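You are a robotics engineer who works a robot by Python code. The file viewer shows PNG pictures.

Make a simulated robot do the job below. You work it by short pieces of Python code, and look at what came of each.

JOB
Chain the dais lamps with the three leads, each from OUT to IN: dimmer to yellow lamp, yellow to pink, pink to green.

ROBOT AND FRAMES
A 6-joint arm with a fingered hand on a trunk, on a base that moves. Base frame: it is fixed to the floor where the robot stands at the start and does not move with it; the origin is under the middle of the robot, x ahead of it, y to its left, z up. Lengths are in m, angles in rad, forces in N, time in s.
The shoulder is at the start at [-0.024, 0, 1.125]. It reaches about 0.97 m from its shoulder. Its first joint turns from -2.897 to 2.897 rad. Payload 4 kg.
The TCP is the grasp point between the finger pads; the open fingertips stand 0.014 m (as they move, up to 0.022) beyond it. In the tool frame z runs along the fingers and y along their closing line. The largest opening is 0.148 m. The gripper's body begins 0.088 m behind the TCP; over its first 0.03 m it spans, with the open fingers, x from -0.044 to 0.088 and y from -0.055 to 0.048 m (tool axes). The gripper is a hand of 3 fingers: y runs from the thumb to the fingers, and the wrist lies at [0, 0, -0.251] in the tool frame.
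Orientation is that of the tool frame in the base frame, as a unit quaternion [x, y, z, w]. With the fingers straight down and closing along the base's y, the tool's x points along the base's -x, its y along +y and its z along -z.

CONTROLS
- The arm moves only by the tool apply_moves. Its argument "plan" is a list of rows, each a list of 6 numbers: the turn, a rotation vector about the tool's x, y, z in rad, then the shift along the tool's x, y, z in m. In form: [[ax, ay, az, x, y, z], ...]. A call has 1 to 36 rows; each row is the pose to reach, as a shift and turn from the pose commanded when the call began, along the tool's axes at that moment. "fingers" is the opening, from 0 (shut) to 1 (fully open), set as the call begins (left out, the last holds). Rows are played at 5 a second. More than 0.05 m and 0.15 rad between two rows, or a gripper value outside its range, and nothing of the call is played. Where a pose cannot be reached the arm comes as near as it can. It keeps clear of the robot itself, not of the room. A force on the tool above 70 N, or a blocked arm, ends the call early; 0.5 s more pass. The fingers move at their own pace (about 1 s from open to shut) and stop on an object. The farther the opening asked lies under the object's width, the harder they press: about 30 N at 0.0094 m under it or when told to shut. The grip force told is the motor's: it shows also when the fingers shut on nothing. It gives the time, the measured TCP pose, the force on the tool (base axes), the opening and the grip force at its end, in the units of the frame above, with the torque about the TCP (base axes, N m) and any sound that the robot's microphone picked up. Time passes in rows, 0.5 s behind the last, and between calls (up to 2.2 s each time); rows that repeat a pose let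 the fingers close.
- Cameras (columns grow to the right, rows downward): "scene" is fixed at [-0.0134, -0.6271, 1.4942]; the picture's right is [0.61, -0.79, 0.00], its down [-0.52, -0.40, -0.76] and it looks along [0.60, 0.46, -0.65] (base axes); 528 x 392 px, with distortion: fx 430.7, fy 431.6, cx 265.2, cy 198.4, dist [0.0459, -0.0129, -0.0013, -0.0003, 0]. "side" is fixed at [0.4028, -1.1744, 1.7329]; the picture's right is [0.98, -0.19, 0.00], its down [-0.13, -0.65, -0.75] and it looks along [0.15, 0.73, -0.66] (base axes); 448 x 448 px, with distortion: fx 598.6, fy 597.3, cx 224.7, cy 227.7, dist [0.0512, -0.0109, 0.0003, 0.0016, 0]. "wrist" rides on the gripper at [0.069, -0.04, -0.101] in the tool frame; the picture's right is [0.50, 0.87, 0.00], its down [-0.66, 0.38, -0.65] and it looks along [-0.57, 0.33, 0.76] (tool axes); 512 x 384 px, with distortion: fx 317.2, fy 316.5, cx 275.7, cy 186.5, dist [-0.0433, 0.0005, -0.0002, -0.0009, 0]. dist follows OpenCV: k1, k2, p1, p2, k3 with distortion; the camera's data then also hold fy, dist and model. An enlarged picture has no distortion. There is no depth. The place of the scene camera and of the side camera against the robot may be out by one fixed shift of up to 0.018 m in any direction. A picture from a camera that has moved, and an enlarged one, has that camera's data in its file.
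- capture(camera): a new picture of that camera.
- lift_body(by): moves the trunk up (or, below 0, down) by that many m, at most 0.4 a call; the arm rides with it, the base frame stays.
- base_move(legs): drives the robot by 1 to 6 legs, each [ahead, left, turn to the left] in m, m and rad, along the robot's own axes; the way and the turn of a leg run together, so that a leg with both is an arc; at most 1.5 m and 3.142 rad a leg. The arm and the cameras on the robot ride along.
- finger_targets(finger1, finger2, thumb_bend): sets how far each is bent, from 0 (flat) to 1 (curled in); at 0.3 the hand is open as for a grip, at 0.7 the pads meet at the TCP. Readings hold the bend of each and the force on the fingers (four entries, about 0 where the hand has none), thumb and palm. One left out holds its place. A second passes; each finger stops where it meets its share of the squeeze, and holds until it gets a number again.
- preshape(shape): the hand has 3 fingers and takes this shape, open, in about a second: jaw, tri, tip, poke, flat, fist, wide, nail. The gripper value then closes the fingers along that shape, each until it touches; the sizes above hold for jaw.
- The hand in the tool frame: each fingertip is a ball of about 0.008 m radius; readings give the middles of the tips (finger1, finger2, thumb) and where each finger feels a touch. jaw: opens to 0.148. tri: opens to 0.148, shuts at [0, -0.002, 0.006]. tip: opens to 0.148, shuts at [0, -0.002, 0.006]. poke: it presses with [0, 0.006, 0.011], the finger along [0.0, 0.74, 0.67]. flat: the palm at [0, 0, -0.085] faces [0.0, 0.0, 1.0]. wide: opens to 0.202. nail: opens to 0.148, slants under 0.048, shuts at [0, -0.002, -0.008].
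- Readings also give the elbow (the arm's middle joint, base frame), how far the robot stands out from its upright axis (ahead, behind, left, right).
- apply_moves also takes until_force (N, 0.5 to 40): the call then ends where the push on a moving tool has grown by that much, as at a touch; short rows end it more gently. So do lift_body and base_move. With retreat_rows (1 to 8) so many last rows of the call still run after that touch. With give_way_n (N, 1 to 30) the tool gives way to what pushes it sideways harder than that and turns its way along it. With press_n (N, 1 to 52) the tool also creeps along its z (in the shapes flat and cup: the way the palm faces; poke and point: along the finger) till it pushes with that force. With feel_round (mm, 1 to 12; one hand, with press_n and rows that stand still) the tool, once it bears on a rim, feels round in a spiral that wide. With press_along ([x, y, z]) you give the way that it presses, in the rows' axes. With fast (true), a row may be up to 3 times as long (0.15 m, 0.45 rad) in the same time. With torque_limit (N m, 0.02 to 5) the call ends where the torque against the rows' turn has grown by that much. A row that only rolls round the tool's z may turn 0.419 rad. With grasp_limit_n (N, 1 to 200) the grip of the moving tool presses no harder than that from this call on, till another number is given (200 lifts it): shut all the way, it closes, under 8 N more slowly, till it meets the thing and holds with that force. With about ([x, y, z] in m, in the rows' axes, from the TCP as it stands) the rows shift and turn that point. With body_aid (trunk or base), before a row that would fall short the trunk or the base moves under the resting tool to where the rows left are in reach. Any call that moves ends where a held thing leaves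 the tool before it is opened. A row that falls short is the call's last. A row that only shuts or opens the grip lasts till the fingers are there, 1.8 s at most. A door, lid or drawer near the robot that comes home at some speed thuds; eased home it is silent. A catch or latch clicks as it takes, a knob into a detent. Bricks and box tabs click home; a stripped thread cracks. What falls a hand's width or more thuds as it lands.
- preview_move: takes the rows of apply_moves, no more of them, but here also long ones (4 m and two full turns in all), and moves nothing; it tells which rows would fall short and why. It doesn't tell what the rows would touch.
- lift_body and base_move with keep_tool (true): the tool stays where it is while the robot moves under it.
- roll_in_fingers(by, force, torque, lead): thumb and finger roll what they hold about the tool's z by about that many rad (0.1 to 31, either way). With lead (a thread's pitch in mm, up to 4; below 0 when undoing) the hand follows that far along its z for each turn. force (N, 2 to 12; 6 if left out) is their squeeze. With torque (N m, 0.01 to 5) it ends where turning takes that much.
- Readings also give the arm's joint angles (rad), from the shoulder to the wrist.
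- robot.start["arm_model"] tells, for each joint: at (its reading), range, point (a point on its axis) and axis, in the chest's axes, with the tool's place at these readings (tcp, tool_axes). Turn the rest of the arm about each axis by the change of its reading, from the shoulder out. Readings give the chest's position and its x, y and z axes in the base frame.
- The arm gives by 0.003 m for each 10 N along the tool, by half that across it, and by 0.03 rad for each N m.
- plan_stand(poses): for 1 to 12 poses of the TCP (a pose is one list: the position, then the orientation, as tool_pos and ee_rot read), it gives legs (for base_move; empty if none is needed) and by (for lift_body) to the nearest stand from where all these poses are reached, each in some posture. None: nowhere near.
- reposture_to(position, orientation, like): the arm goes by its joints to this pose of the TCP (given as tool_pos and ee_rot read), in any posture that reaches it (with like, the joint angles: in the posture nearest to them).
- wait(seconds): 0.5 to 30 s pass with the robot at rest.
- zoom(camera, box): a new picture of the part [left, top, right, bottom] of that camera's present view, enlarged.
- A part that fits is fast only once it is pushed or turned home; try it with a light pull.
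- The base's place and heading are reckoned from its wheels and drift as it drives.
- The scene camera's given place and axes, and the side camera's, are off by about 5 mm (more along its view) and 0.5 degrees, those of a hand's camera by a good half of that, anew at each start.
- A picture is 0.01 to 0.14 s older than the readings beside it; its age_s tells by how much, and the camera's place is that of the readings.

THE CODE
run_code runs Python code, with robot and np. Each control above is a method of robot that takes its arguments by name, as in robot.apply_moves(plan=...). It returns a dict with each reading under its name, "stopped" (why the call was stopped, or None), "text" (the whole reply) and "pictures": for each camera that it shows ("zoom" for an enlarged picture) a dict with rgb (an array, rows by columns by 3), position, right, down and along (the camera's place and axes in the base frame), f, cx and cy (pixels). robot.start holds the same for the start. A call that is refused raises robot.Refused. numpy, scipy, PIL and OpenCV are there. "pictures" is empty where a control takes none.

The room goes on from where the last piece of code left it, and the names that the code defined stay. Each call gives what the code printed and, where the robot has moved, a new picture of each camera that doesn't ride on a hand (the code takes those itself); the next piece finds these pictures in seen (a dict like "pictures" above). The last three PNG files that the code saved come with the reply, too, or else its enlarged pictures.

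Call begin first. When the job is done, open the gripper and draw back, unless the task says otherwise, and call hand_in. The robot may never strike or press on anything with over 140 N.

Request:
begin()

```text
The code runs in /workdir/runs/start0.
time: 0.0
tool_pos: [0.2707, -0.2141, 1.1215]
ee_rot: [0.0, 1.0, 0.0, 0.0]
force: [0.1, 0.9, -0.1]
ft_torque: [0.01, -0.03, 0.07]
width: 0.1479
finger_force: 0.1
shape: jaw
bend: [0.3, 0.3, 0.3]
finger forces: [0.0, 0.0, 0.0, 0.0, 0.0, 0.0]
fingertips: [[0.071, 0.0408, 0.0058], [-0.0708, 0.0409, 0.0059], [0.0001, -0.082, 0.0054]]
joint angles: [0.691, -0.096, 0.0, 2.046, 0.096, 1.091, -2.302]
elbow: [0.0288, -0.0004, 1.4949]
trunk travel left (down, up): [-0.275, 0.042]
robot x, y, heading: [-0.0007, 0.0031, -0.003]
stands out: [0.353, 0.278, 0.354, 0.306]
chest position: [-0.0535, -0.0001, 1.1292]
chest axes: [[0.9912, 0.0, -0.1322], [0.0, 1.0, 0.0], [0.1322, 0.0, 0.9912]]
at 0 s; pictures: scene, side
```

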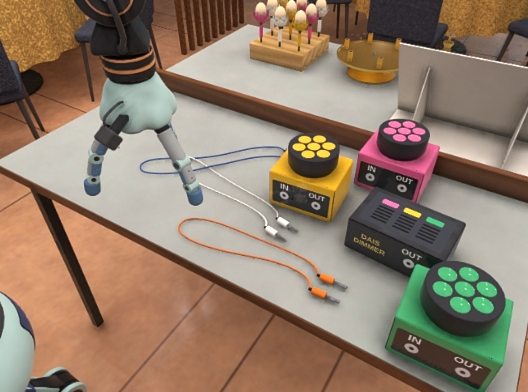

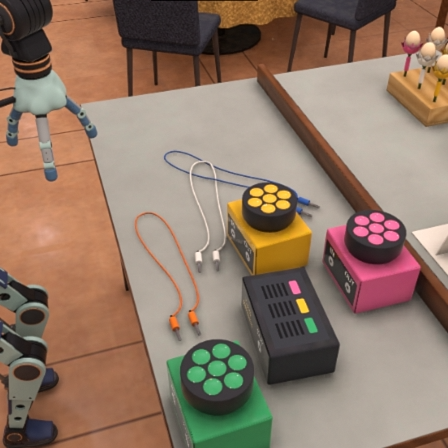

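```python
import numpy as np
from PIL import Image
print({k:(v if k not in('pictures','text') else '') for k,v in robot.start.items()})
for c,p in robot.start['pictures'].items():
    print(c,{k:v for k,v in p.items() if k!='rgb'})
def save(p,name,s=1):
    im=Image.fromarray(p['rgb'] if isinstance(p,dict) else p)
    if s!=1: im=im.resize((int(im.width*s),int(im.height*s)),Image.LANCZOS)
    im.save(name)
z1=robot.zoom(camera='scene',box=[240,100,528,392]);print(z1['text'])
p=z1['pictures']['zoom'];print({k:v for k,v in p.items() if k!='rgb'},p['rgb'].shape)
save(p,'a.png',2)
z2=robot.zoom(camera='side',box=[120,130,448,448])
save(z2['pictures']['zoom'],'b.png',2)
w=robot.capture(camera='wrist');save(w['pictures']['wrist'],'c.png',2)
print({k:v for k,v in w['pictures']['wrist'].items() if k!='rgb'})
```

```text
{'stopped': None, 'text': '', 'time': 0.0, 'tool_pos': [0.2707, -0.2141, 1.1215], 'ee_rot': [0.0, 1.0, 0.0, 0.0], 'force': [0.1, 0.9, -0.1], 'ft_torque': [0.01, -0.03, 0.07], 'width': 0.1479, 'finger_force': 0.1, 'shape': 'jaw', 'bend': [0.3, 0.3, 0.3], 'finger forces': [0.0, 0.0, 0.0, 0.0, 0.0, 0.0], 'fingertips': [[0.071, 0.0408, 0.0058], [-0.0708, 0.0409, 0.0059], [0.0001, -0.082, 0.0054]], 'joint angles': [0.691, -0.096, 0.0, 2.046, 0.096, 1.091, -2.302], 'elbow': [0.0288, -0.0004, 1.4949], 'trunk travel left (down, up)': [-0.275, 0.042], 'robot x, y, heading': [-0.0007, 0.0031, -0.003], 'stands out': [0.353, 0.278, 0.354, 0.306], 'chest position': [-0.0535, -0.0001, 1.1292], 'chest axes': [[0.9912, 0.0, -0.1322], [0.0, 1.0, 0.0], [0.1322, 0.0, 0.9912]], 'pictures': '', 'arm_model': {'at': [0.69063, -0.09599, 0.0, 2.04553, 0.09529, 1.09101, -2.30122], 'range': [[-2.86234, 2.86234], [-1.46608, 2.05949], [0.0, 0.0], [0.03491, 2.56563], [-2.86234, 2.86234], [-2.00713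, 2.00713], [-3.00197, 3.00197]], 'point': [[0.03, 0.0, -0.1675], [0.03, 0.0, 0.0], [0.0217, 0.0069, 0.1118], [0.0315, -0.0012, 0.3763], [0.1216, -0.0757, 0.3707], [0.2899, -0.2148, 0.2838], [0.2992, -0.2148, 0.2144]], 'axis': [[0.0, 0.0, -1.0], [0.637, 0.7709, 0.0], [0.0, 0.0, 0.0], [0.637, 0.7709, 0.0], [0.7162, -0.5919, -0.3698], [0.6612, 0.745, 0.0884], [0.1326, -0.0001, -0.9912]], 'slides': [False, False, False, False, False, False, False], 'tcp': [0.3231, -0.2148, 0.0354], 'tool_axes': [[-0.9912, -0.0001, -0.1326], [-0.0001, 1.0, -0.0001], [0.1326, -0.0001, -0.9912]]}}
scene {'position': array([-0.0134, -0.6271,  1.4942]), 'right': array([ 0.6113, -0.7914,  0.    ]), 'down': array([-0.5161, -0.3987, -0.7581]), 'along': array([ 0.5999,  0.4635, -0.6522]), 'f': 430.7, 'cx': 265.2, 'cy': 198.4, 'fy': 431.6, 'dist': array([ 0.0459, -0.0129, -0.0013, -0.0003,  0.    ]), 'model': 'radial', 'age_s': 0.08}
wrist {'position': array([ 0.2028, -0.2523,  1.2241]), 'right': array([-0.5021,  0.8649,  0.0012]), 'down': array([0.6541, 0.3788, 0.6547]), 'along': array([ 0.5658,  0.3295, -0.7559]), 'f': 317.2, 'cx': 275.7, 'cy': 186.5, 'fy': 316.5, 'dist': array([-0.0433,  0.0005, -0.0002, -0.0009,  0.    ]), 'model': 'radial', 'age_s': 0.023}
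side {'position': array([ 0.4028, -1.1744,  1.7329]), 'right': array([ 0.981 , -0.1941,  0.    ]), 'down': array([-0.1289, -0.6515, -0.7476]), 'along': array([ 0.1451,  0.7334, -0.6642]), 'f': 598.6, 'cx': 224.7, 'cy': 227.7, 'fy': 597.3, 'dist': array([ 0.0512, -0.0109,  0.0003,  0.0016,  0.    ]), 'model': 'radial', 'age_s': 0.059}
1.36 times; it has an f, cx and cy of its own
{'position': array([-0.0134, -0.6271,  1.4942]), 'right': array([ 0.6113, -0.7914,  0.    ]), 'down': array([-0.5161, -0.3987, -0.7581]), 'along': array([ 0.5999,  0.4635, -0.6522]), 'f': 583.9, 'cx': 169.4, 'cy': 132.5, 'age_s': 0.08} (393, 528, 3)
{'position': array([ 0.2028, -0.2523,  1.2241]), 'right': array([-0.5021,  0.8649,  0.0012]), 'down': array([0.6541, 0.3788, 0.6547]), 'along': array([ 0.5658,  0.3295, -0.7559]), 'f': 317.2, 'cx': 275.7, 'cy': 186.5, 'fy': 316.5, 'dist': array([-0.0433,  0.0005, -0.0002, -0.0009,  0.    ]), 'model': 'radial', 'age_s': 0.023}
at 0 s; pictures: a.png, b.png, c.png
```

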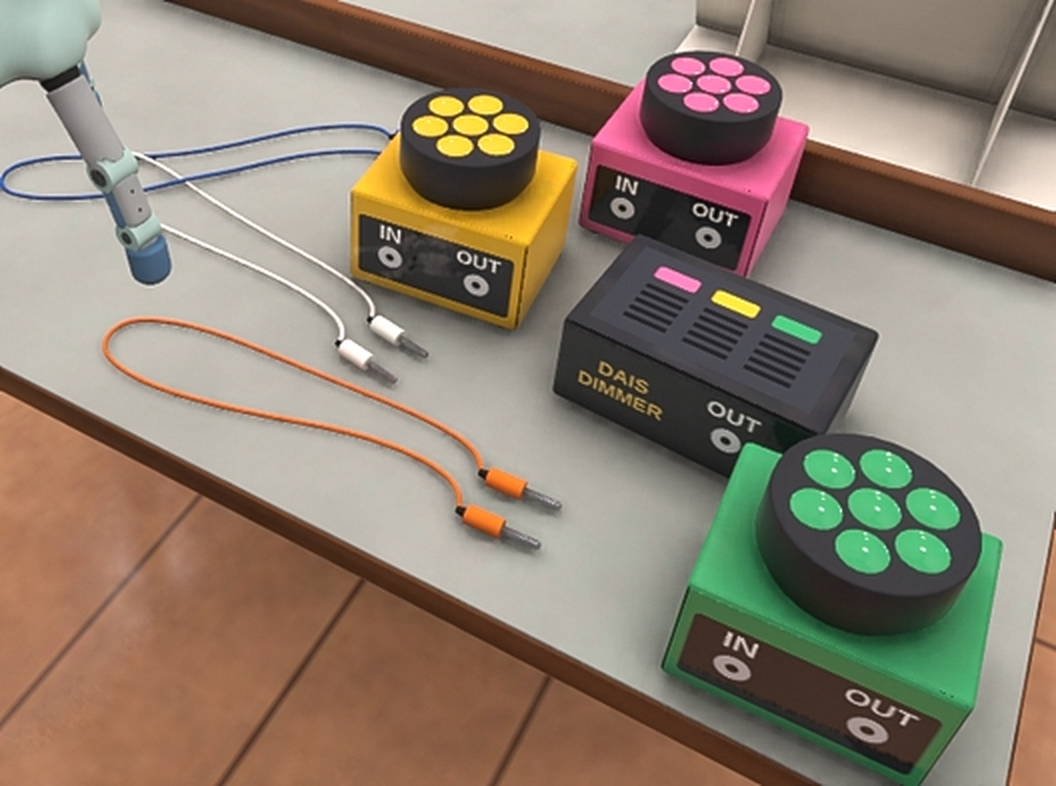

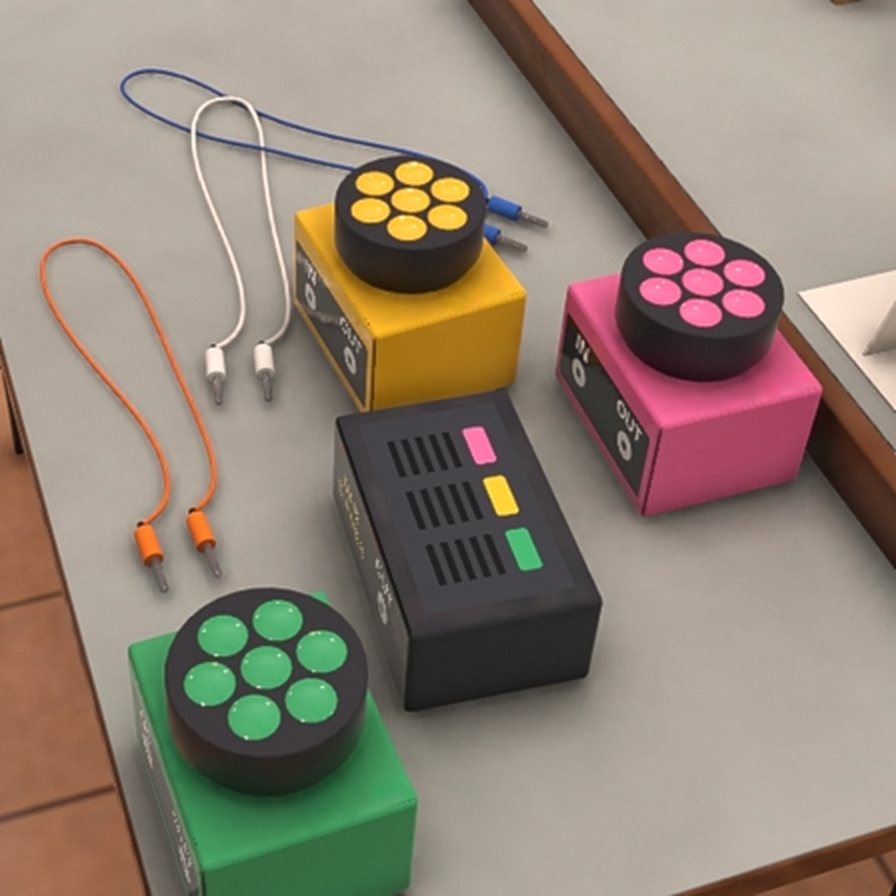

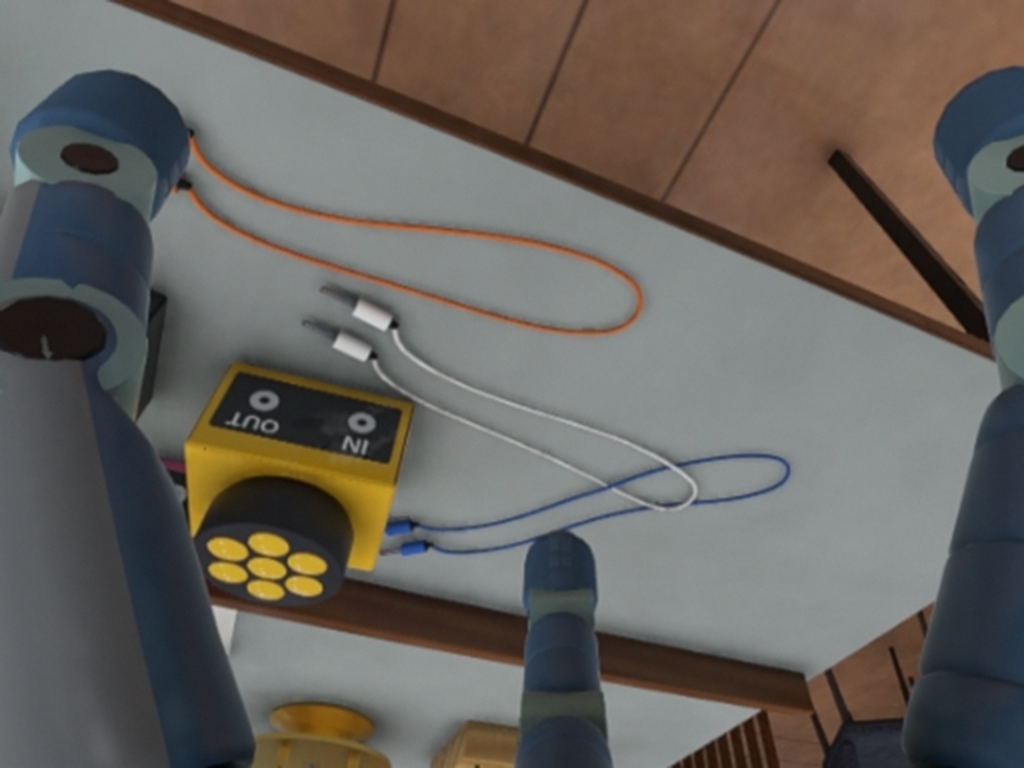

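```python
import cv2
from scipy.spatial.transform import Rotation as R
np.set_printoptions(precision=4,suppress=True,linewidth=150)
def ray(p,u,v):
    K=np.array([[p['f'],0,p['cx']],[0,p.get('fy',p['f']),p['cy']],[0,0,1]])
    d=np.array(p.get('dist',np.zeros(5)),float)
    xy=cv2.undistortPoints(np.array([[[u,v]]],float),K,d)[0,0]
    r=xy[0]*np.array(p['right'])+xy[1]*np.array(p['down'])+np.array(p['along'])
    return np.array(p['position'],float),r/np.linalg.norm(r)
def proj(p,X):
    X=np.atleast_2d(np.array(X,float))-p['position']
    c=np.stack([X@p['right'],X@p['down'],X@p['along']],1)
    K=np.array([[p['f'],0,p['cx']],[0,p.get('fy',p['f']),p['cy']],[0,0,1]])
    d=np.array(p.get('dist',np.zeros(5)),float)
    return cv2.projectPoints(c,np.zeros(3),np.zeros(3),K,d)[0][:,0]
def tri(*rays):
    A=np.zeros((3,3));b=np.zeros(3)
    for o,d in rays:
        M=np.eye(3)-np.outer(d,d);A+=M;b+=M@o
    X=np.linalg.solve(A,b)
    e=[np.linalg.norm((np.eye(3)-np.outer(d,d))@(X-o)) for o,d in rays]
    return X,np.array(e)
def onz(r,z):
    o,d=r;return o+d*(z-o[2])/d[2]
S=z1['pictures']['zoom'];D=z2['pictures']['zoom'];W=w['pictures']['wrist']
def h(p,u,v,s=2): return ray(p,(u+.5)/s-.5,(v+.5)/s-.5)
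pts={'yIN':((390,258),(311,297),(362,423)),'yOUT':((476,286),(350,360),(264,400)),'pIN':((622,208),(579,374),None),'pOUT':((708,237),(625,445),None),
'dOUT':((725,440),(382,607),None),
'w1tip':((396,381),(219,403),(322,289)),'w2tip':((427,355),(268,400),(305,322)),
'w1body':((354,354),(216,362),(372,314)),'w2body':((386,329),(264,358),(352,346)),
'o1tip':((540,545),(165,590),None),'o2tip':((560,507),(217,575),None),
'o1body':((483,520),(149,544),None),'o2body':((506,483),(201,528),None),
'yTop':((470,125),(410,200),(267,567)),'pTop':((713,85),(702,281),None),'gTop':((875,509),(266,667),None),
'yFRb':((515,329),(372,415),None),'yFRt':((526,241),(372,335),(187,441)),'yFLt':((352,186),(296,213),(395,483)),'yBRt':((577,161),(526,293),None),
'dFLt':((566,319),(336,418),None),'dBLt':((638,236),(506,391),None),'dBRt':((879,332),(601,598),None),
'gBLt':((745,444),(324,594),None),'gBRt':((1002,540),(416,799),None),'gFLt':((688,586),(129,646),None),
'pFLt':((592,141),(570,284),None),'pFRt':((769,195),(655,421),None),'pBRt':((809,126),(821,385),None),
}
for k,(a,b,c) in pts.items():
    rs=[h(S,*a),h(D,*b)]
    X,e=tri(*rs)
    s=f'{k} {X} {e}'
    if c: X,e=tri(*rs,h(W,*c));s+=f' | {X} {e}'
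    print(s)
```

```text
yIN [ 0.6169 -0.1979  0.8381] [0.0077 0.0077] | [ 0.6169 -0.1989  0.8405] [0.0067 0.0088 0.0026]
yOUT [ 0.6319 -0.2757  0.8378] [0.0075 0.0075] | [ 0.631  -0.2782  0.8417] [0.007  0.0084 0.0025]
pIN [ 0.8034 -0.3231  0.8366] [0.0082 0.0082]
pOUT [ 0.8123 -0.4021  0.837 ] [0.0077 0.0077]
dOUT [ 0.6016 -0.5105  0.836 ] [0.0078 0.0078]
w1tip [ 0.5289 -0.2684  0.8034] [0.0079 0.0079] | [ 0.5286 -0.27    0.8057] [0.0076 0.0083 0.0014]
w2tip [ 0.5675 -0.2724  0.8039] [0.0085 0.0085] | [ 0.5676 -0.2731  0.8053] [0.008  0.009  0.0013]
w1body [ 0.5337 -0.2221  0.8026] [0.0074 0.0074] | [ 0.532  -0.2264  0.807 ] [0.008  0.0072 0.0017]
w2body [ 0.5724 -0.2268  0.8044] [0.0075 0.0075] | [ 0.5709 -0.2302  0.8081] [0.0079 0.0074 0.0014]
o1tip [ 0.4625 -0.4408  0.8014] [0.0081 0.0081]
o2tip [ 0.5004 -0.4353  0.8017] [0.0078 0.0078]
o1body [ 0.4567 -0.3971  0.8009] [0.008 0.008]
o2body [ 0.4952 -0.3923  0.8028] [0.0069 0.0069]
yTop [ 0.687  -0.2246  0.9491] [0.0073 0.0073] | [ 0.6861 -0.2265  0.9523] [0.0063 0.0085 0.0028]
pTop [ 0.8712 -0.3555  0.9474] [0.0065 0.0065]
gTop [ 0.5025 -0.62    0.9457] [0.0069 0.0069]
yFRb [ 0.6419 -0.3103  0.8049] [0.0044 0.0044]
yFRt [ 0.6387 -0.313   0.8997] [0.0086 0.0086] | [ 0.6378 -0.3146  0.9019] [0.0084 0.0089 0.0011]
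yFLt [ 0.6115 -0.1611  0.8999] [0.0092 0.0092] | [ 0.6116 -0.1605  0.8987] [0.0097 0.0088 0.0011]
yBRt [ 0.7648 -0.289   0.8968] [0.0074 0.0074]
dFLt [ 0.5985 -0.374   0.8808] [0.008 0.008]
dBLt [ 0.7264 -0.3698  0.8781] [0.0072 0.0072]
dBRt [ 0.7307 -0.5655  0.8813] [0.0064 0.0064]
gBLt [ 0.5561 -0.5324  0.8893] [0.0077 0.0077]
gBRt [ 0.5762 -0.6887  0.8938] [0.0069 0.0069]
gFLt [ 0.4292 -0.5499  0.8909] [0.0074 0.0074]
pFLt [ 0.8018 -0.2839  0.8952] [0.0075 0.0075]
pFRt [ 0.8101 -0.442   0.9038] [0.0073 0.0073]
pBRt [ 0.9418 -0.4273  0.8974] [0.006 0.006]
at 0 s; pictures: none, as the robot has not moved
```

```python
last={}
def keep(r):
    global last
    last=r;return r
def brief(r,extra=()):
    print('t',r['time'],'pos',r['tool_pos'],'q',r['ee_rot'],'F',r['force'],'T',r['ft_torque'],'w',r['width'],'ff',r['finger_force'],'stop',r['stopped'])
    for k in extra: print('  ',k,r.get(k))
for f in [0.6,0.4,0.25,0.15,0.08,0.0]:
    r=keep(robot.apply_moves(plan=[[0]*6]*3,fingers=f))
    print(f,r['width'],r['bend'],r['fingertips'])
print(r['text'])
print(r['pictures'].keys())
a=robot.zoom(camera='scene',box=[40,20,260,230])['pictures']['zoom']
b=robot.zoom(camera='side',box=[0,40,140,200])['pictures']['zoom']
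c=robot.capture(camera='wrist')['pictures']['wrist']
save(a,'a.png',1.5);save(b,'b.png',1.5);save(c,'c.png',1.5)
```

```text
0.6 0.088 [0.46, 0.46, 0.46] [[0.0447, 0.026, 0.0064], [-0.0455, 0.0262, 0.0064], [-0.0003, -0.0529, 0.0058]]
0.4 0.0586 [0.54, 0.54, 0.54] [[0.0325, 0.0189, 0.0057], [-0.0315, 0.0182, 0.0062], [0.0007, -0.0367, 0.0065]]
0.25 0.0374 [0.6, 0.6, 0.6] [[0.0233, 0.0127, 0.0059], [-0.0228, 0.0121, 0.0059], [0.0003, -0.0274, 0.0056]]
0.15 0.0213 [0.65, 0.65, 0.64] [[0.016, 0.0088, 0.0059], [-0.0165, 0.0088, 0.006], [0.0003, -0.0194, 0.0059]]
0.08 0.012 [0.67, 0.67, 0.67] [[0.0121, 0.0067, 0.0065], [-0.0118, 0.0077, 0.0054], [-0.0001, -0.0145, 0.0059]]
0.0 0.0002 [0.71, 0.71, 0.7] [[0.0052, 0.004, 0.0059], [-0.0054, 0.004, 0.006], [-0.0001, -0.005, 0.0052]]
time: 8.9
tool_pos: [0.2707, -0.2141, 1.1216]
ee_rot: [0.0, 1.0, 0.0, 0.0]
force: [-0.1, -0.1, 0.4]
mean force: [0.0, 0.0, 0.13]
ft_torque: [0.0, -0.02, 0.0]
width: 0.0002
finger_force: 29.8
shape: jaw
bend: [0.71, 0.71, 0.7]
finger forces: [0.0, 0.0, 0.0, 0.1, 0.1, 0.0]
fingertips: [[0.0052, 0.004, 0.0059], [-0.0054, 0.004, 0.006], [-0.0001, -0.005, 0.0052]]
joint angles: [0.691, -0.096, 0.0, 2.046, 0.096, 1.091, -2.302]
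elbow: [0.0288, -0.0004, 1.4949]
joints allow a turn about the tool's z of: [5.236, -0.698]
trunk travel left (down, up): [-0.275, 0.042]
robot x, y, heading: [-0.0007, 0.0031, -0.003]
stands out: [0.328, 0.278, 0.354, 0.275]
chest position: [-0.0535, -0.0001, 1.1292]
chest axes: [[0.9912, 0.0, -0.1322], [0.0, 1.0, 0.0], [0.1322, 0.0, 0.9912]]
dict_keys([])
at 9 s; pictures: scene, side, a.png, b.png, c.png
```

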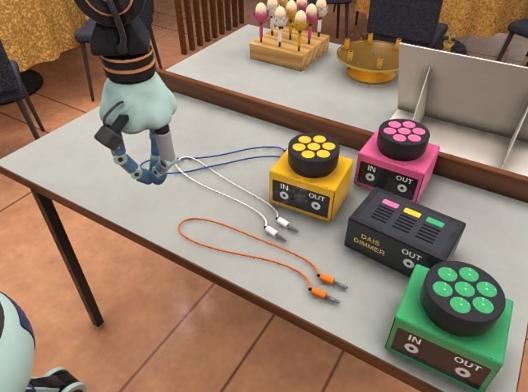

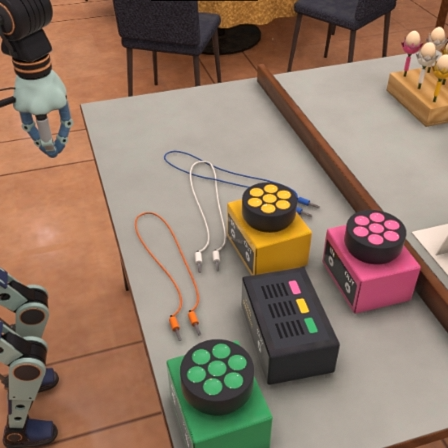

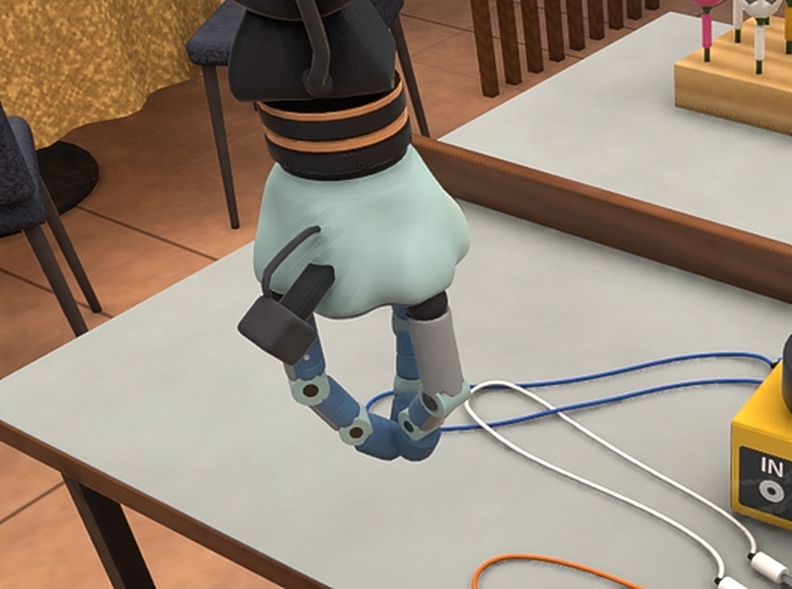

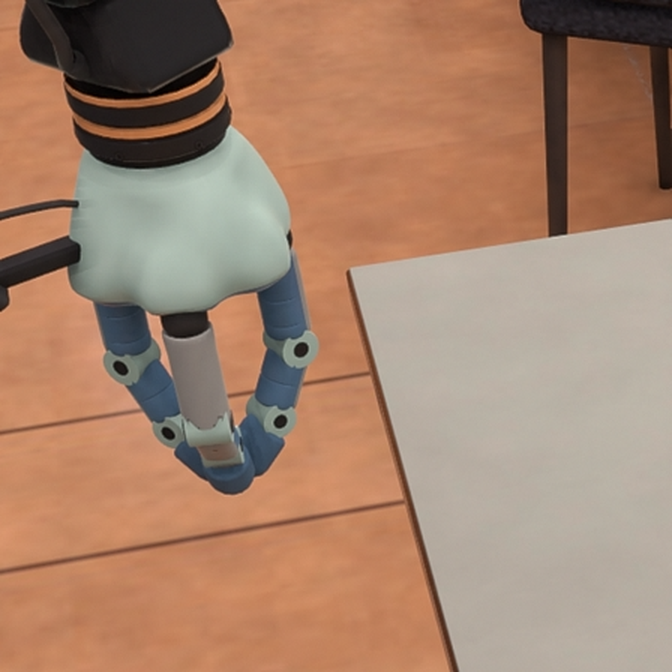

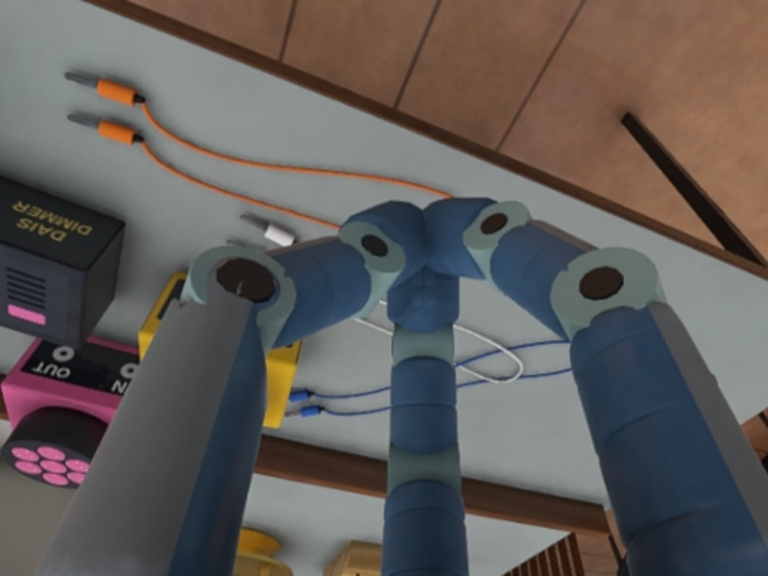

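```python
SC=seen['scene'];SD=seen['side']
print('feet',onz(ray(SD,58,380),0.02),onz(ray(SD,58,432),0.02))
print('table leg',onz(ray(SC,100,324),0))
for n,uv in dict(FL=(1,162),edge=(180,283),edge2=(340,388),R1=(503,390),R2=(527,270)).items(): print(n,onz(ray(SC,*uv),0.797))
for n,uv in dict(FL=(82,104),edge=(125,260),edge2=(170,440),BL=(262,66),R=(447,430),R2=(380,447)).items(): print(n,onz(ray(SD,*uv),0.797))
def plen(p,uvs,z=0.80):
    X=np.array([onz(h(p,*uv),z) for uv in uvs]);return X,np.linalg.norm(np.diff(X,axis=0),axis=1).sum()
o=[(143,523),(163,505),(168,480),(158,450),(135,415),(100,370),(65,325),(46,290),(44,262),(58,243),(80,240),(105,250),(130,275),(152,315),(175,370),(198,415),(212,460),(212,490),(195,510)]
wv=[(214,345),(235,332),(243,305),(236,270),(220,228),(203,188),(194,145),(197,115),(212,100),(233,97),(253,108),(262,135),(265,190),(274,240),(287,285),(288,320),(265,343)]
bl=[(487,232),(440,195),(350,168),(280,152),(220,140),(165,122),(130,100),(122,85),(130,73),(155,70),(200,82),(250,107),(300,128),(370,143),(430,155),(470,172),(488,198)]
for n,c in (('o',o),('w',wv),('b',bl)):
    X,L=plen(D,c);print(n,L,X[[0,len(X)//2,-1]])
print(onz(h(D,505,208),0.805),onz(h(D,547,224),0.805),onz(h(D,527,247),0.805))
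z=robot.zoom(camera='side',box=[0,200,180,448])['pictures']['zoom'];save(z,'a.png',1.5)
z=robot.zoom(camera='scene',box=[290,255,365,315])['pictures']['zoom'];save(z,'b.png',1.5)
```

```text
feet [0.0832 0.0739 0.02  ] [ 0.086  -0.1176  0.02  ]
table leg [0.3617 0.4865 0.    ]
FL [0.3099 0.5249 0.797 ]
edge [ 0.3162 -0.1553  0.797 ]
edge2 [ 0.3273 -0.5183  0.797 ]
R1 [ 0.4873 -0.7264  0.797 ]
R2 [ 0.7781 -0.6952  0.797 ]
FL [0.2902 0.5028 0.797 ]
edge [ 0.3694 -0.204   0.797 ]
edge2 [ 0.4132 -0.649   0.797 ]
BL [0.8897 0.6406 0.797 ]
R [ 0.875  -0.7191  0.797 ]
R2 [ 0.7526 -0.7273  0.797 ]
o 0.7207408388425027 [[ 0.4508 -0.3849  0.8   ]
 [ 0.4188 -0.0554  0.8   ]
 [ 0.4901 -0.38    0.8   ]]
w 0.7469693496199744 [[ 0.5321 -0.2093  0.8   ]
 [ 0.5857  0.1312  0.8   ]
 [ 0.5735 -0.215   0.8   ]]
b 0.8569851455046482 [[ 0.7919 -0.1139  0.8   ]
 [ 0.5131  0.1926  0.8   ]
 [ 0.8063 -0.0679  0.8   ]]
[ 0.815  -0.0905  0.805 ] [ 0.8449 -0.1192  0.805 ] [ 0.8181 -0.1459  0.805 ]
at 9 s; pictures: a.png, b.png
```

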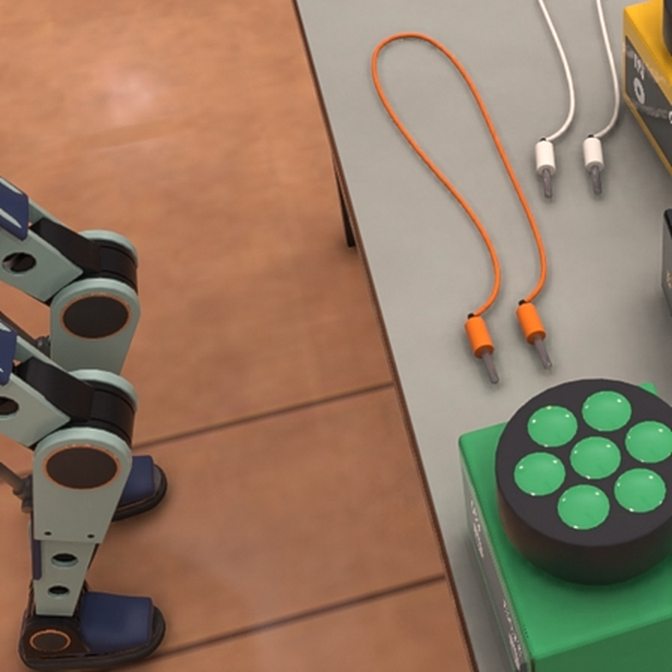

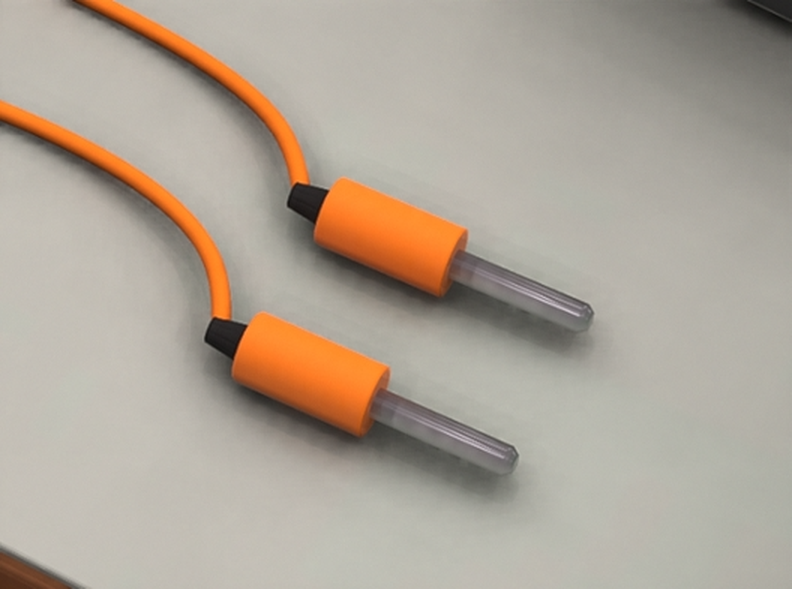

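```python
def montage(ims,name,cols=None,s=1):
    ims=[i['rgb'] if isinstance(i,dict) else np.array(i) for i in ims]
    cols=cols or len(ims);H=max(i.shape[0] for i in ims);Wd=max(i.shape[1] for i in ims)
    rows=(len(ims)+cols-1)//cols
    M=np.zeros((rows*H,cols*Wd,3),np.uint8)
    for k,i in enumerate(ims):
        M[(k//cols)*H:(k//cols)*H+i.shape[0],(k%cols)*Wd:(k%cols)*Wd+i.shape[1]]=i
    save(M,name,s)
def zm(cam,box): return robot.zoom(camera=cam,box=[float(x) for x in box])['pictures']['zoom']
def wr(): return robot.capture(camera='wrist')['pictures']['wrist']
A=[];B=[];C=[]
for tb in [0.0,0.64,0.8,0.9,1.0]:
    r=keep(robot.finger_targets(finger1=0.64,finger2=0.64,thumb_bend=tb))
    r=keep(robot.wait(seconds=1))
    print(tb,r['bend'],r['fingertips'],r['finger forces'],r['width'],r['finger_force'])
    A.append(zm('scene',[70,90,210,200]));B.append(zm('side',[0,80,100,180]));C.append(wr())
montage(A,'a.png',3);montage(B,'b.png',3);montage(C,'c.png',3)
```

```text
0.0 [0.64, 0.64, 0.25] [[0.0156, 0.0102, 0.0061], [-0.0158, 0.0097, 0.0062], [-0.0004, -0.1134, -0.0157]] [0.0, 0.0, 0.0, 0.0, 0.1, 0.0] 0.1117 0.0
0.64 [0.64, 0.64, 0.64] [[0.0156, 0.0102, 0.0061], [-0.0158, 0.0097, 0.0062], [-0.0001, -0.0195, 0.0067]] [0.0, 0.0, 0.0, 0.0, 0.1, 0.0] 0.0177 0.0
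0.8 [0.64, 0.64, 0.82] [[0.0156, 0.0102, 0.0061], [-0.0158, 0.0097, 0.0062], [0.0004, 0.0129, -0.0128]] [0.0, 0.0, 0.0, 0.0, 0.0, 0.0] 0.0095 0.1
0.9 [0.64, 0.64, 0.92] [[0.0156, 0.0102, 0.0061], [-0.0158, 0.0097, 0.0062], [-0.0001, 0.0222, -0.0236]] [0.0, 0.1, 0.1, 0.1, 0.0, 0.0] 0.0203 0.1
1.0 [0.64, 0.64, 1.0] [[0.0156, 0.0102, 0.0061], [-0.0158, 0.0097, 0.0062], [0.0001, 0.0296, -0.0392]] [0.0, 0.0, 0.0, 0.0, 0.1, 0.0] 0.0357 0.1
at 20 s; pictures: scene, side, a.png, b.png, c.png
```

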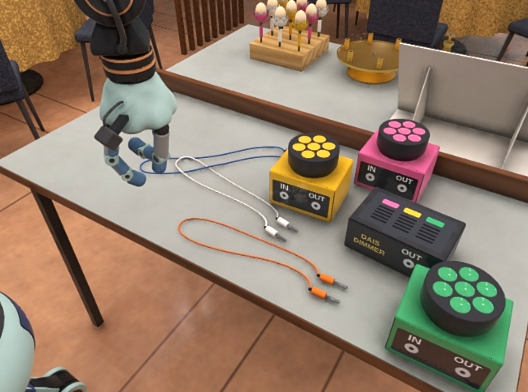

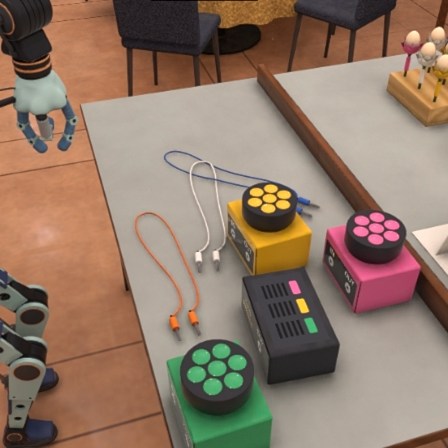

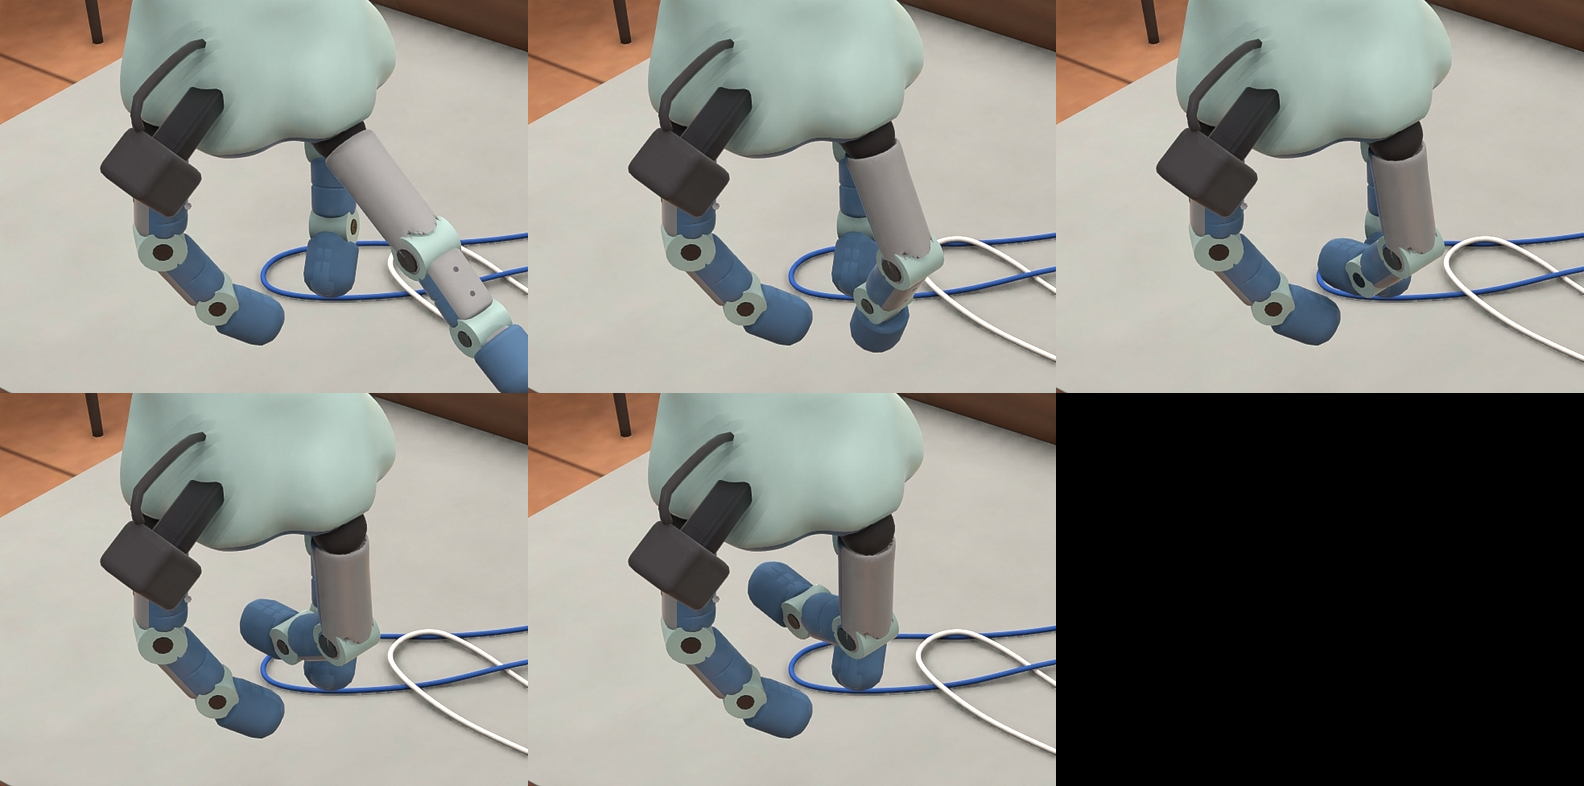

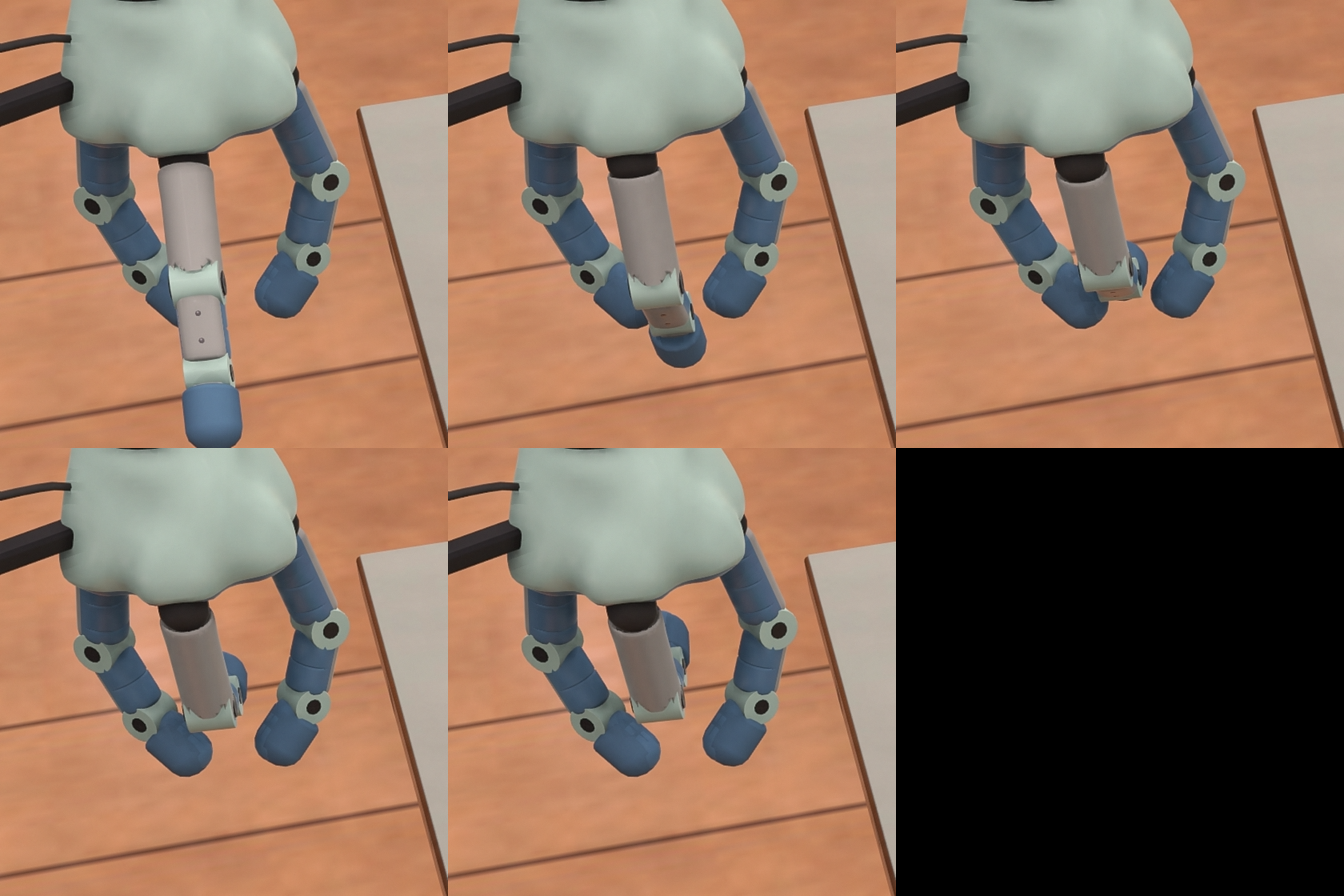

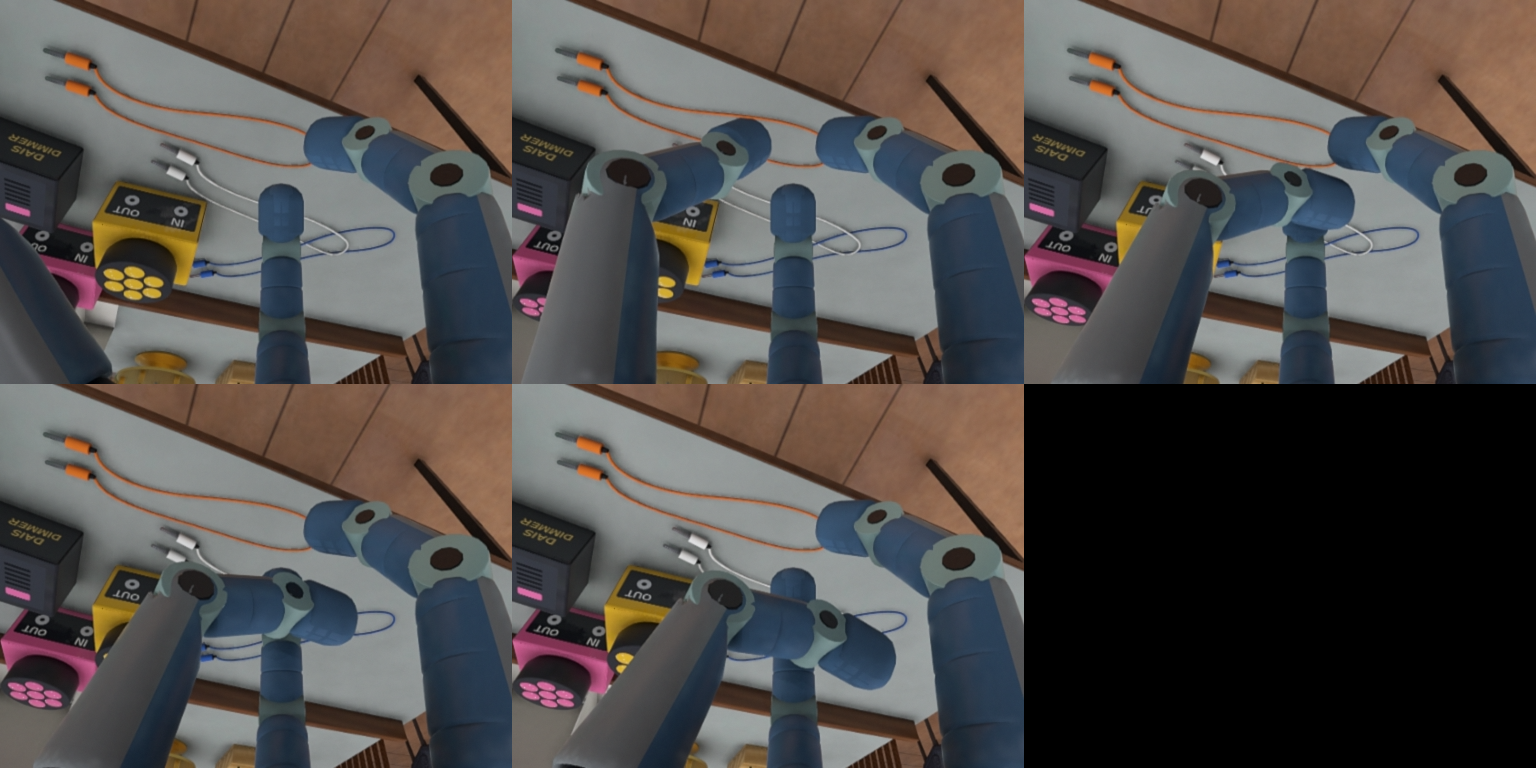

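```python
def Rz(a): return R.from_rotvec([0,0,a]).as_matrix()
def rv(v): return R.from_rotvec(v).as_matrix()
d2r=np.pi/180
def handR(yaw,tilt=0,roll=0):
    # pin direction at yaw (deg); tilt>0: hand leans back; roll>0: hand leans to the left
    R0=np.array([[0,1,0],[1,0,0],[0,0,-1]],float)  # columns: x=+Y, y=+X, z=-Z
    return Rz(yaw*d2r)@rv([-roll*d2r,0,0])@rv([0,-tilt*d2r,0])@R0
def q_(M): return R.from_matrix(M).as_quat()
def pose(r=None):
    r=r or last
    return np.array(r['tool_pos']),R.from_quat(r['ee_rot']).as_matrix()
print(handR(0,20,0)[:,2],handR(0,0,20)[:,2])
P=[((0.532,-0.226,0.815),(-95,0,0)),((0.545,-0.51,0.84),(2,0,55)),((0.58,-0.51,0.84),(2,15,55)),((0.595,-0.205,0.84),(10,15,0)),((0.457,-0.397,0.815),(-82,0,0)),
((0.78,-0.327,0.84),(6,15,-25)),((0.815,-0.09,0.815),(-44,0,0)),((0.79,-0.407,0.84),(6,0,0)),((0.38,-0.595,0.84),(8,15,0)),((0.80,-0.3,1.05),(0,0,0))]
poses=[list(p)+list(q_(handR(*a))) for p,a in P]
r=robot.plan_stand(poses=[[float(x) for x in p] for p in poses]);print(r['text'])
print({k:v for k,v in r.items() if k not in('text','pictures')})
```

```text
[ 0.342   0.     -0.9397] [ 0.     -0.342  -0.9397]
legs: [[0.225, -0.225, 0.0]]
by: 0.0
{'stopped': None, 'legs': [[0.225, -0.225, 0.0]], 'by': 0.0}
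at 20 s; pictures: scene, side
```

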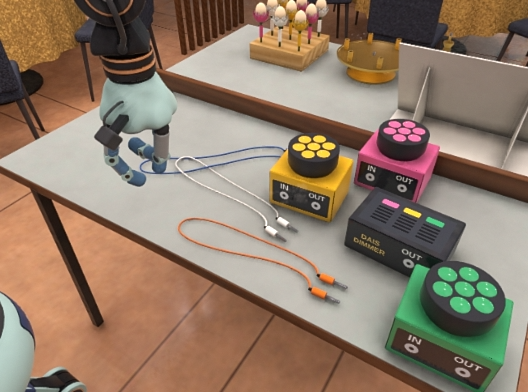

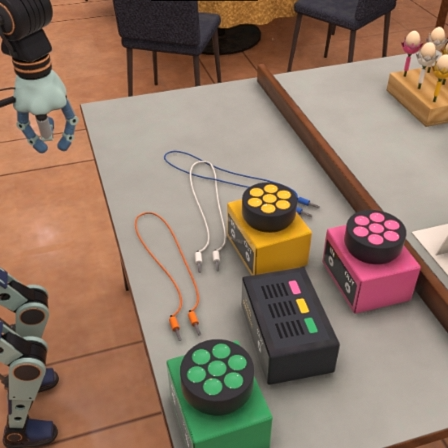

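```python
from scipy.optimize import least_squares
AM=robot.start['arm_model'];at=np.array(AM['at']);rng=np.array(AM['range']);pt=np.array(AM['point']);ax=np.array(AM['axis'])
TA=np.array(AM['tool_axes']).T
def fk(q,cp,cR,allp=False):
    Rm=np.eye(3);t=np.zeros(3);js=[]
    for i in range(7):
        js.append(cp+cR@(Rm@pt[i]+t))
        if np.linalg.norm(ax[i])<.5: continue
        Ri=rv(ax[i]/np.linalg.norm(ax[i])*(q[i]-at[i]));ti=pt[i]-Ri@pt[i]
        t=Rm@ti+t;Rm=Rm@Ri
    p=cp+cR@(Rm@np.array(AM['tcp'])+t);M=cR@Rm@TA
    return (p,M,np.array(js)) if allp else (p,M)
def chest(r=None):
    r=r or last
    return np.array(r['chest position']),np.array(r['chest axes']).T
print(fk(np.array(last['joint angles']),*chest()))
idx=[0,1,3,4,5,6]
def ik(p,M,q0,cp,cR):
    def f(x):
        q=np.zeros(7);q[idx]=x;a,b=fk(q,cp,cR)
        return np.r_[a-p,0.3*R.from_matrix(b.T@M).as_rotvec()]
    s=least_squares(f,np.clip(np.array(q0)[idx],rng[idx,0]+1e-3,rng[idx,1]-1e-3),bounds=(rng[idx,0],rng[idx,1]))
    q=np.zeros(7);q[idx]=s.x;return q,np.linalg.norm(s.fun)
cp,cR=chest()
for off in [(0.15,-0.25),(0.2,-0.25)]:
    print(off)
    for p,a in P:
        q0=np.array(last['joint angles']);q0[6]=-a[0]*d2r-0.3;q0[0]=0.3
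        q,e=ik(np.array(p),handR(*a),q0,cp+np.r_[off,0],cR);print(p,a,q.round(2),round(e,4))
r=keep(robot.base_move(legs=[[0.08,-0.25,0]]));print(r['text'])
```

```text
(array([ 0.2713, -0.2148,  1.1214]), array([[-1.    , -0.0002,  0.0005],
       [-0.0001,  1.    ,  0.0006],
       [-0.0005,  0.0006, -1.    ]]))
(0.15, -0.25)
(0.532, -0.226, 0.815) (-95, 0, 0) [-0.06  0.57  0.    2.15 -0.03  0.29  1.74] 0.0
(0.545, -0.51, 0.84) (2, 0, 55) [ 0.13  0.8   0.    2.05 -1.62  0.93  1.38] 0.0
(0.58, -0.51, 0.84) (2, 15, 55) [ 0.16  0.79  0.    2.14 -2.04  0.93  1.68] 0.0
(0.595, -0.205, 0.84) (10, 15, 0) [-0.08  0.53  0.    2.16  0.2   0.07 -0.29] 0.0
(0.457, -0.397, 0.815) (-82, 0, 0) [0.41 0.54 0.   2.29 0.27 0.2  0.75] 0.0
(0.78, -0.327, 0.84) (6, 15, -25) [ 0.3   0.96  0.    1.23  0.73  0.88 -0.83] 0.0
(0.815, -0.09, 0.815) (-44, 0, 0) [-0.23  1.23  0.    0.61 -0.03  1.17  1.01] 0.0
(0.79, -0.407, 0.84) (6, 0, 0) [ 0.23  1.07  0.    0.89  0.03  1.06 -0.35] 0.0
(0.38, -0.595, 0.84) (8, 15, 0) [ 1.07  0.59  0.    2.17  1.05  0.42 -2.2 ] 0.0
(0.8, -0.3, 1.05) (0, 0, 0) [ 0.08  0.82  0.    0.75  0.01  1.43 -0.08] 0.0
(0.2, -0.25)
(0.532, -0.226, 0.815) (-95, 0, 0) [-0.07  0.52  0.    2.31 -0.05  0.18  1.77] 0.0
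(0.545, -0.51, 0.84) (2, 0, 55) [ 0.14  0.77  0.    2.21 -1.73  0.94  1.54] 0.0
(0.58, -0.51, 0.84) (2, 15, 55) [ 0.18  0.78  0.    2.29 -2.14  0.99  1.82] 0.0
(0.595, -0.205, 0.84) (10, 15, 0) [-0.09  0.47  0.    2.32 -0.21 -0.04  0.12] 0.0
(0.457, -0.397, 0.815) (-82, 0, 0) [0.47 0.51 0.   2.43 0.62 0.1  0.34] 0.0
(0.78, -0.327, 0.84) (6, 15, -25) [ 0.32  0.85  0.    1.48  0.81  0.79 -0.98] 0.0
(0.815, -0.09, 0.815) (-44, 0, 0) [-0.24  1.03  0.    1.05 -0.04  0.93  1.03] 0.0
(0.79, -0.407, 0.84) (6, 0, 0) [ 0.25  0.91  0.    1.22  0.04  0.88 -0.38] 0.0
(0.38, -0.595, 0.84) (8, 15, 0) [ 1.18  0.58  0.    2.24  1.1   0.42 -2.37] 0.0
(0.8, -0.3, 1.05) (0, 0, 0) [ 0.08  0.63  0.    1.12  0.01  1.26 -0.09] 0.0
time: 22.8
tool_pos: [0.3491, -0.4635, 1.1208]
ee_rot: [-0.002, 1.0, 0.0, 0.0]
force: [0.0, -0.6, -0.7]
ft_torque: [0.02, 0.0, 0.0]
width: 0.0359
finger_force: 0.1
shape: fingers
bend: [0.64, 0.64, 1.0]
finger forces: [0.0, 0.0, 0.1, 0.1, 0.0, 0.0]
fingertips: [[0.0156, 0.0102, 0.0061], [-0.0158, 0.0097, 0.0062], [-0.0001, 0.0287, -0.0389]]
joint angles: [0.691, -0.096, 0.0, 2.046, 0.096, 1.091, -2.302]
elbow: [0.1031, -0.25, 1.5008]
trunk travel left (down, up): [-0.275, 0.042]
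robot x, y, heading: [0.0787, -0.2489, 0.006]
stands out: [0.328, 0.278, 0.353, 0.275]
chest position: [0.024, -0.2497, 1.1292]
chest axes: [[0.9912, 0.0029, -0.1321], [-0.0029, 1.0, 0.0], [0.1321, 0.0004, 0.9912]]
at 23 s; pictures: scene, side
```

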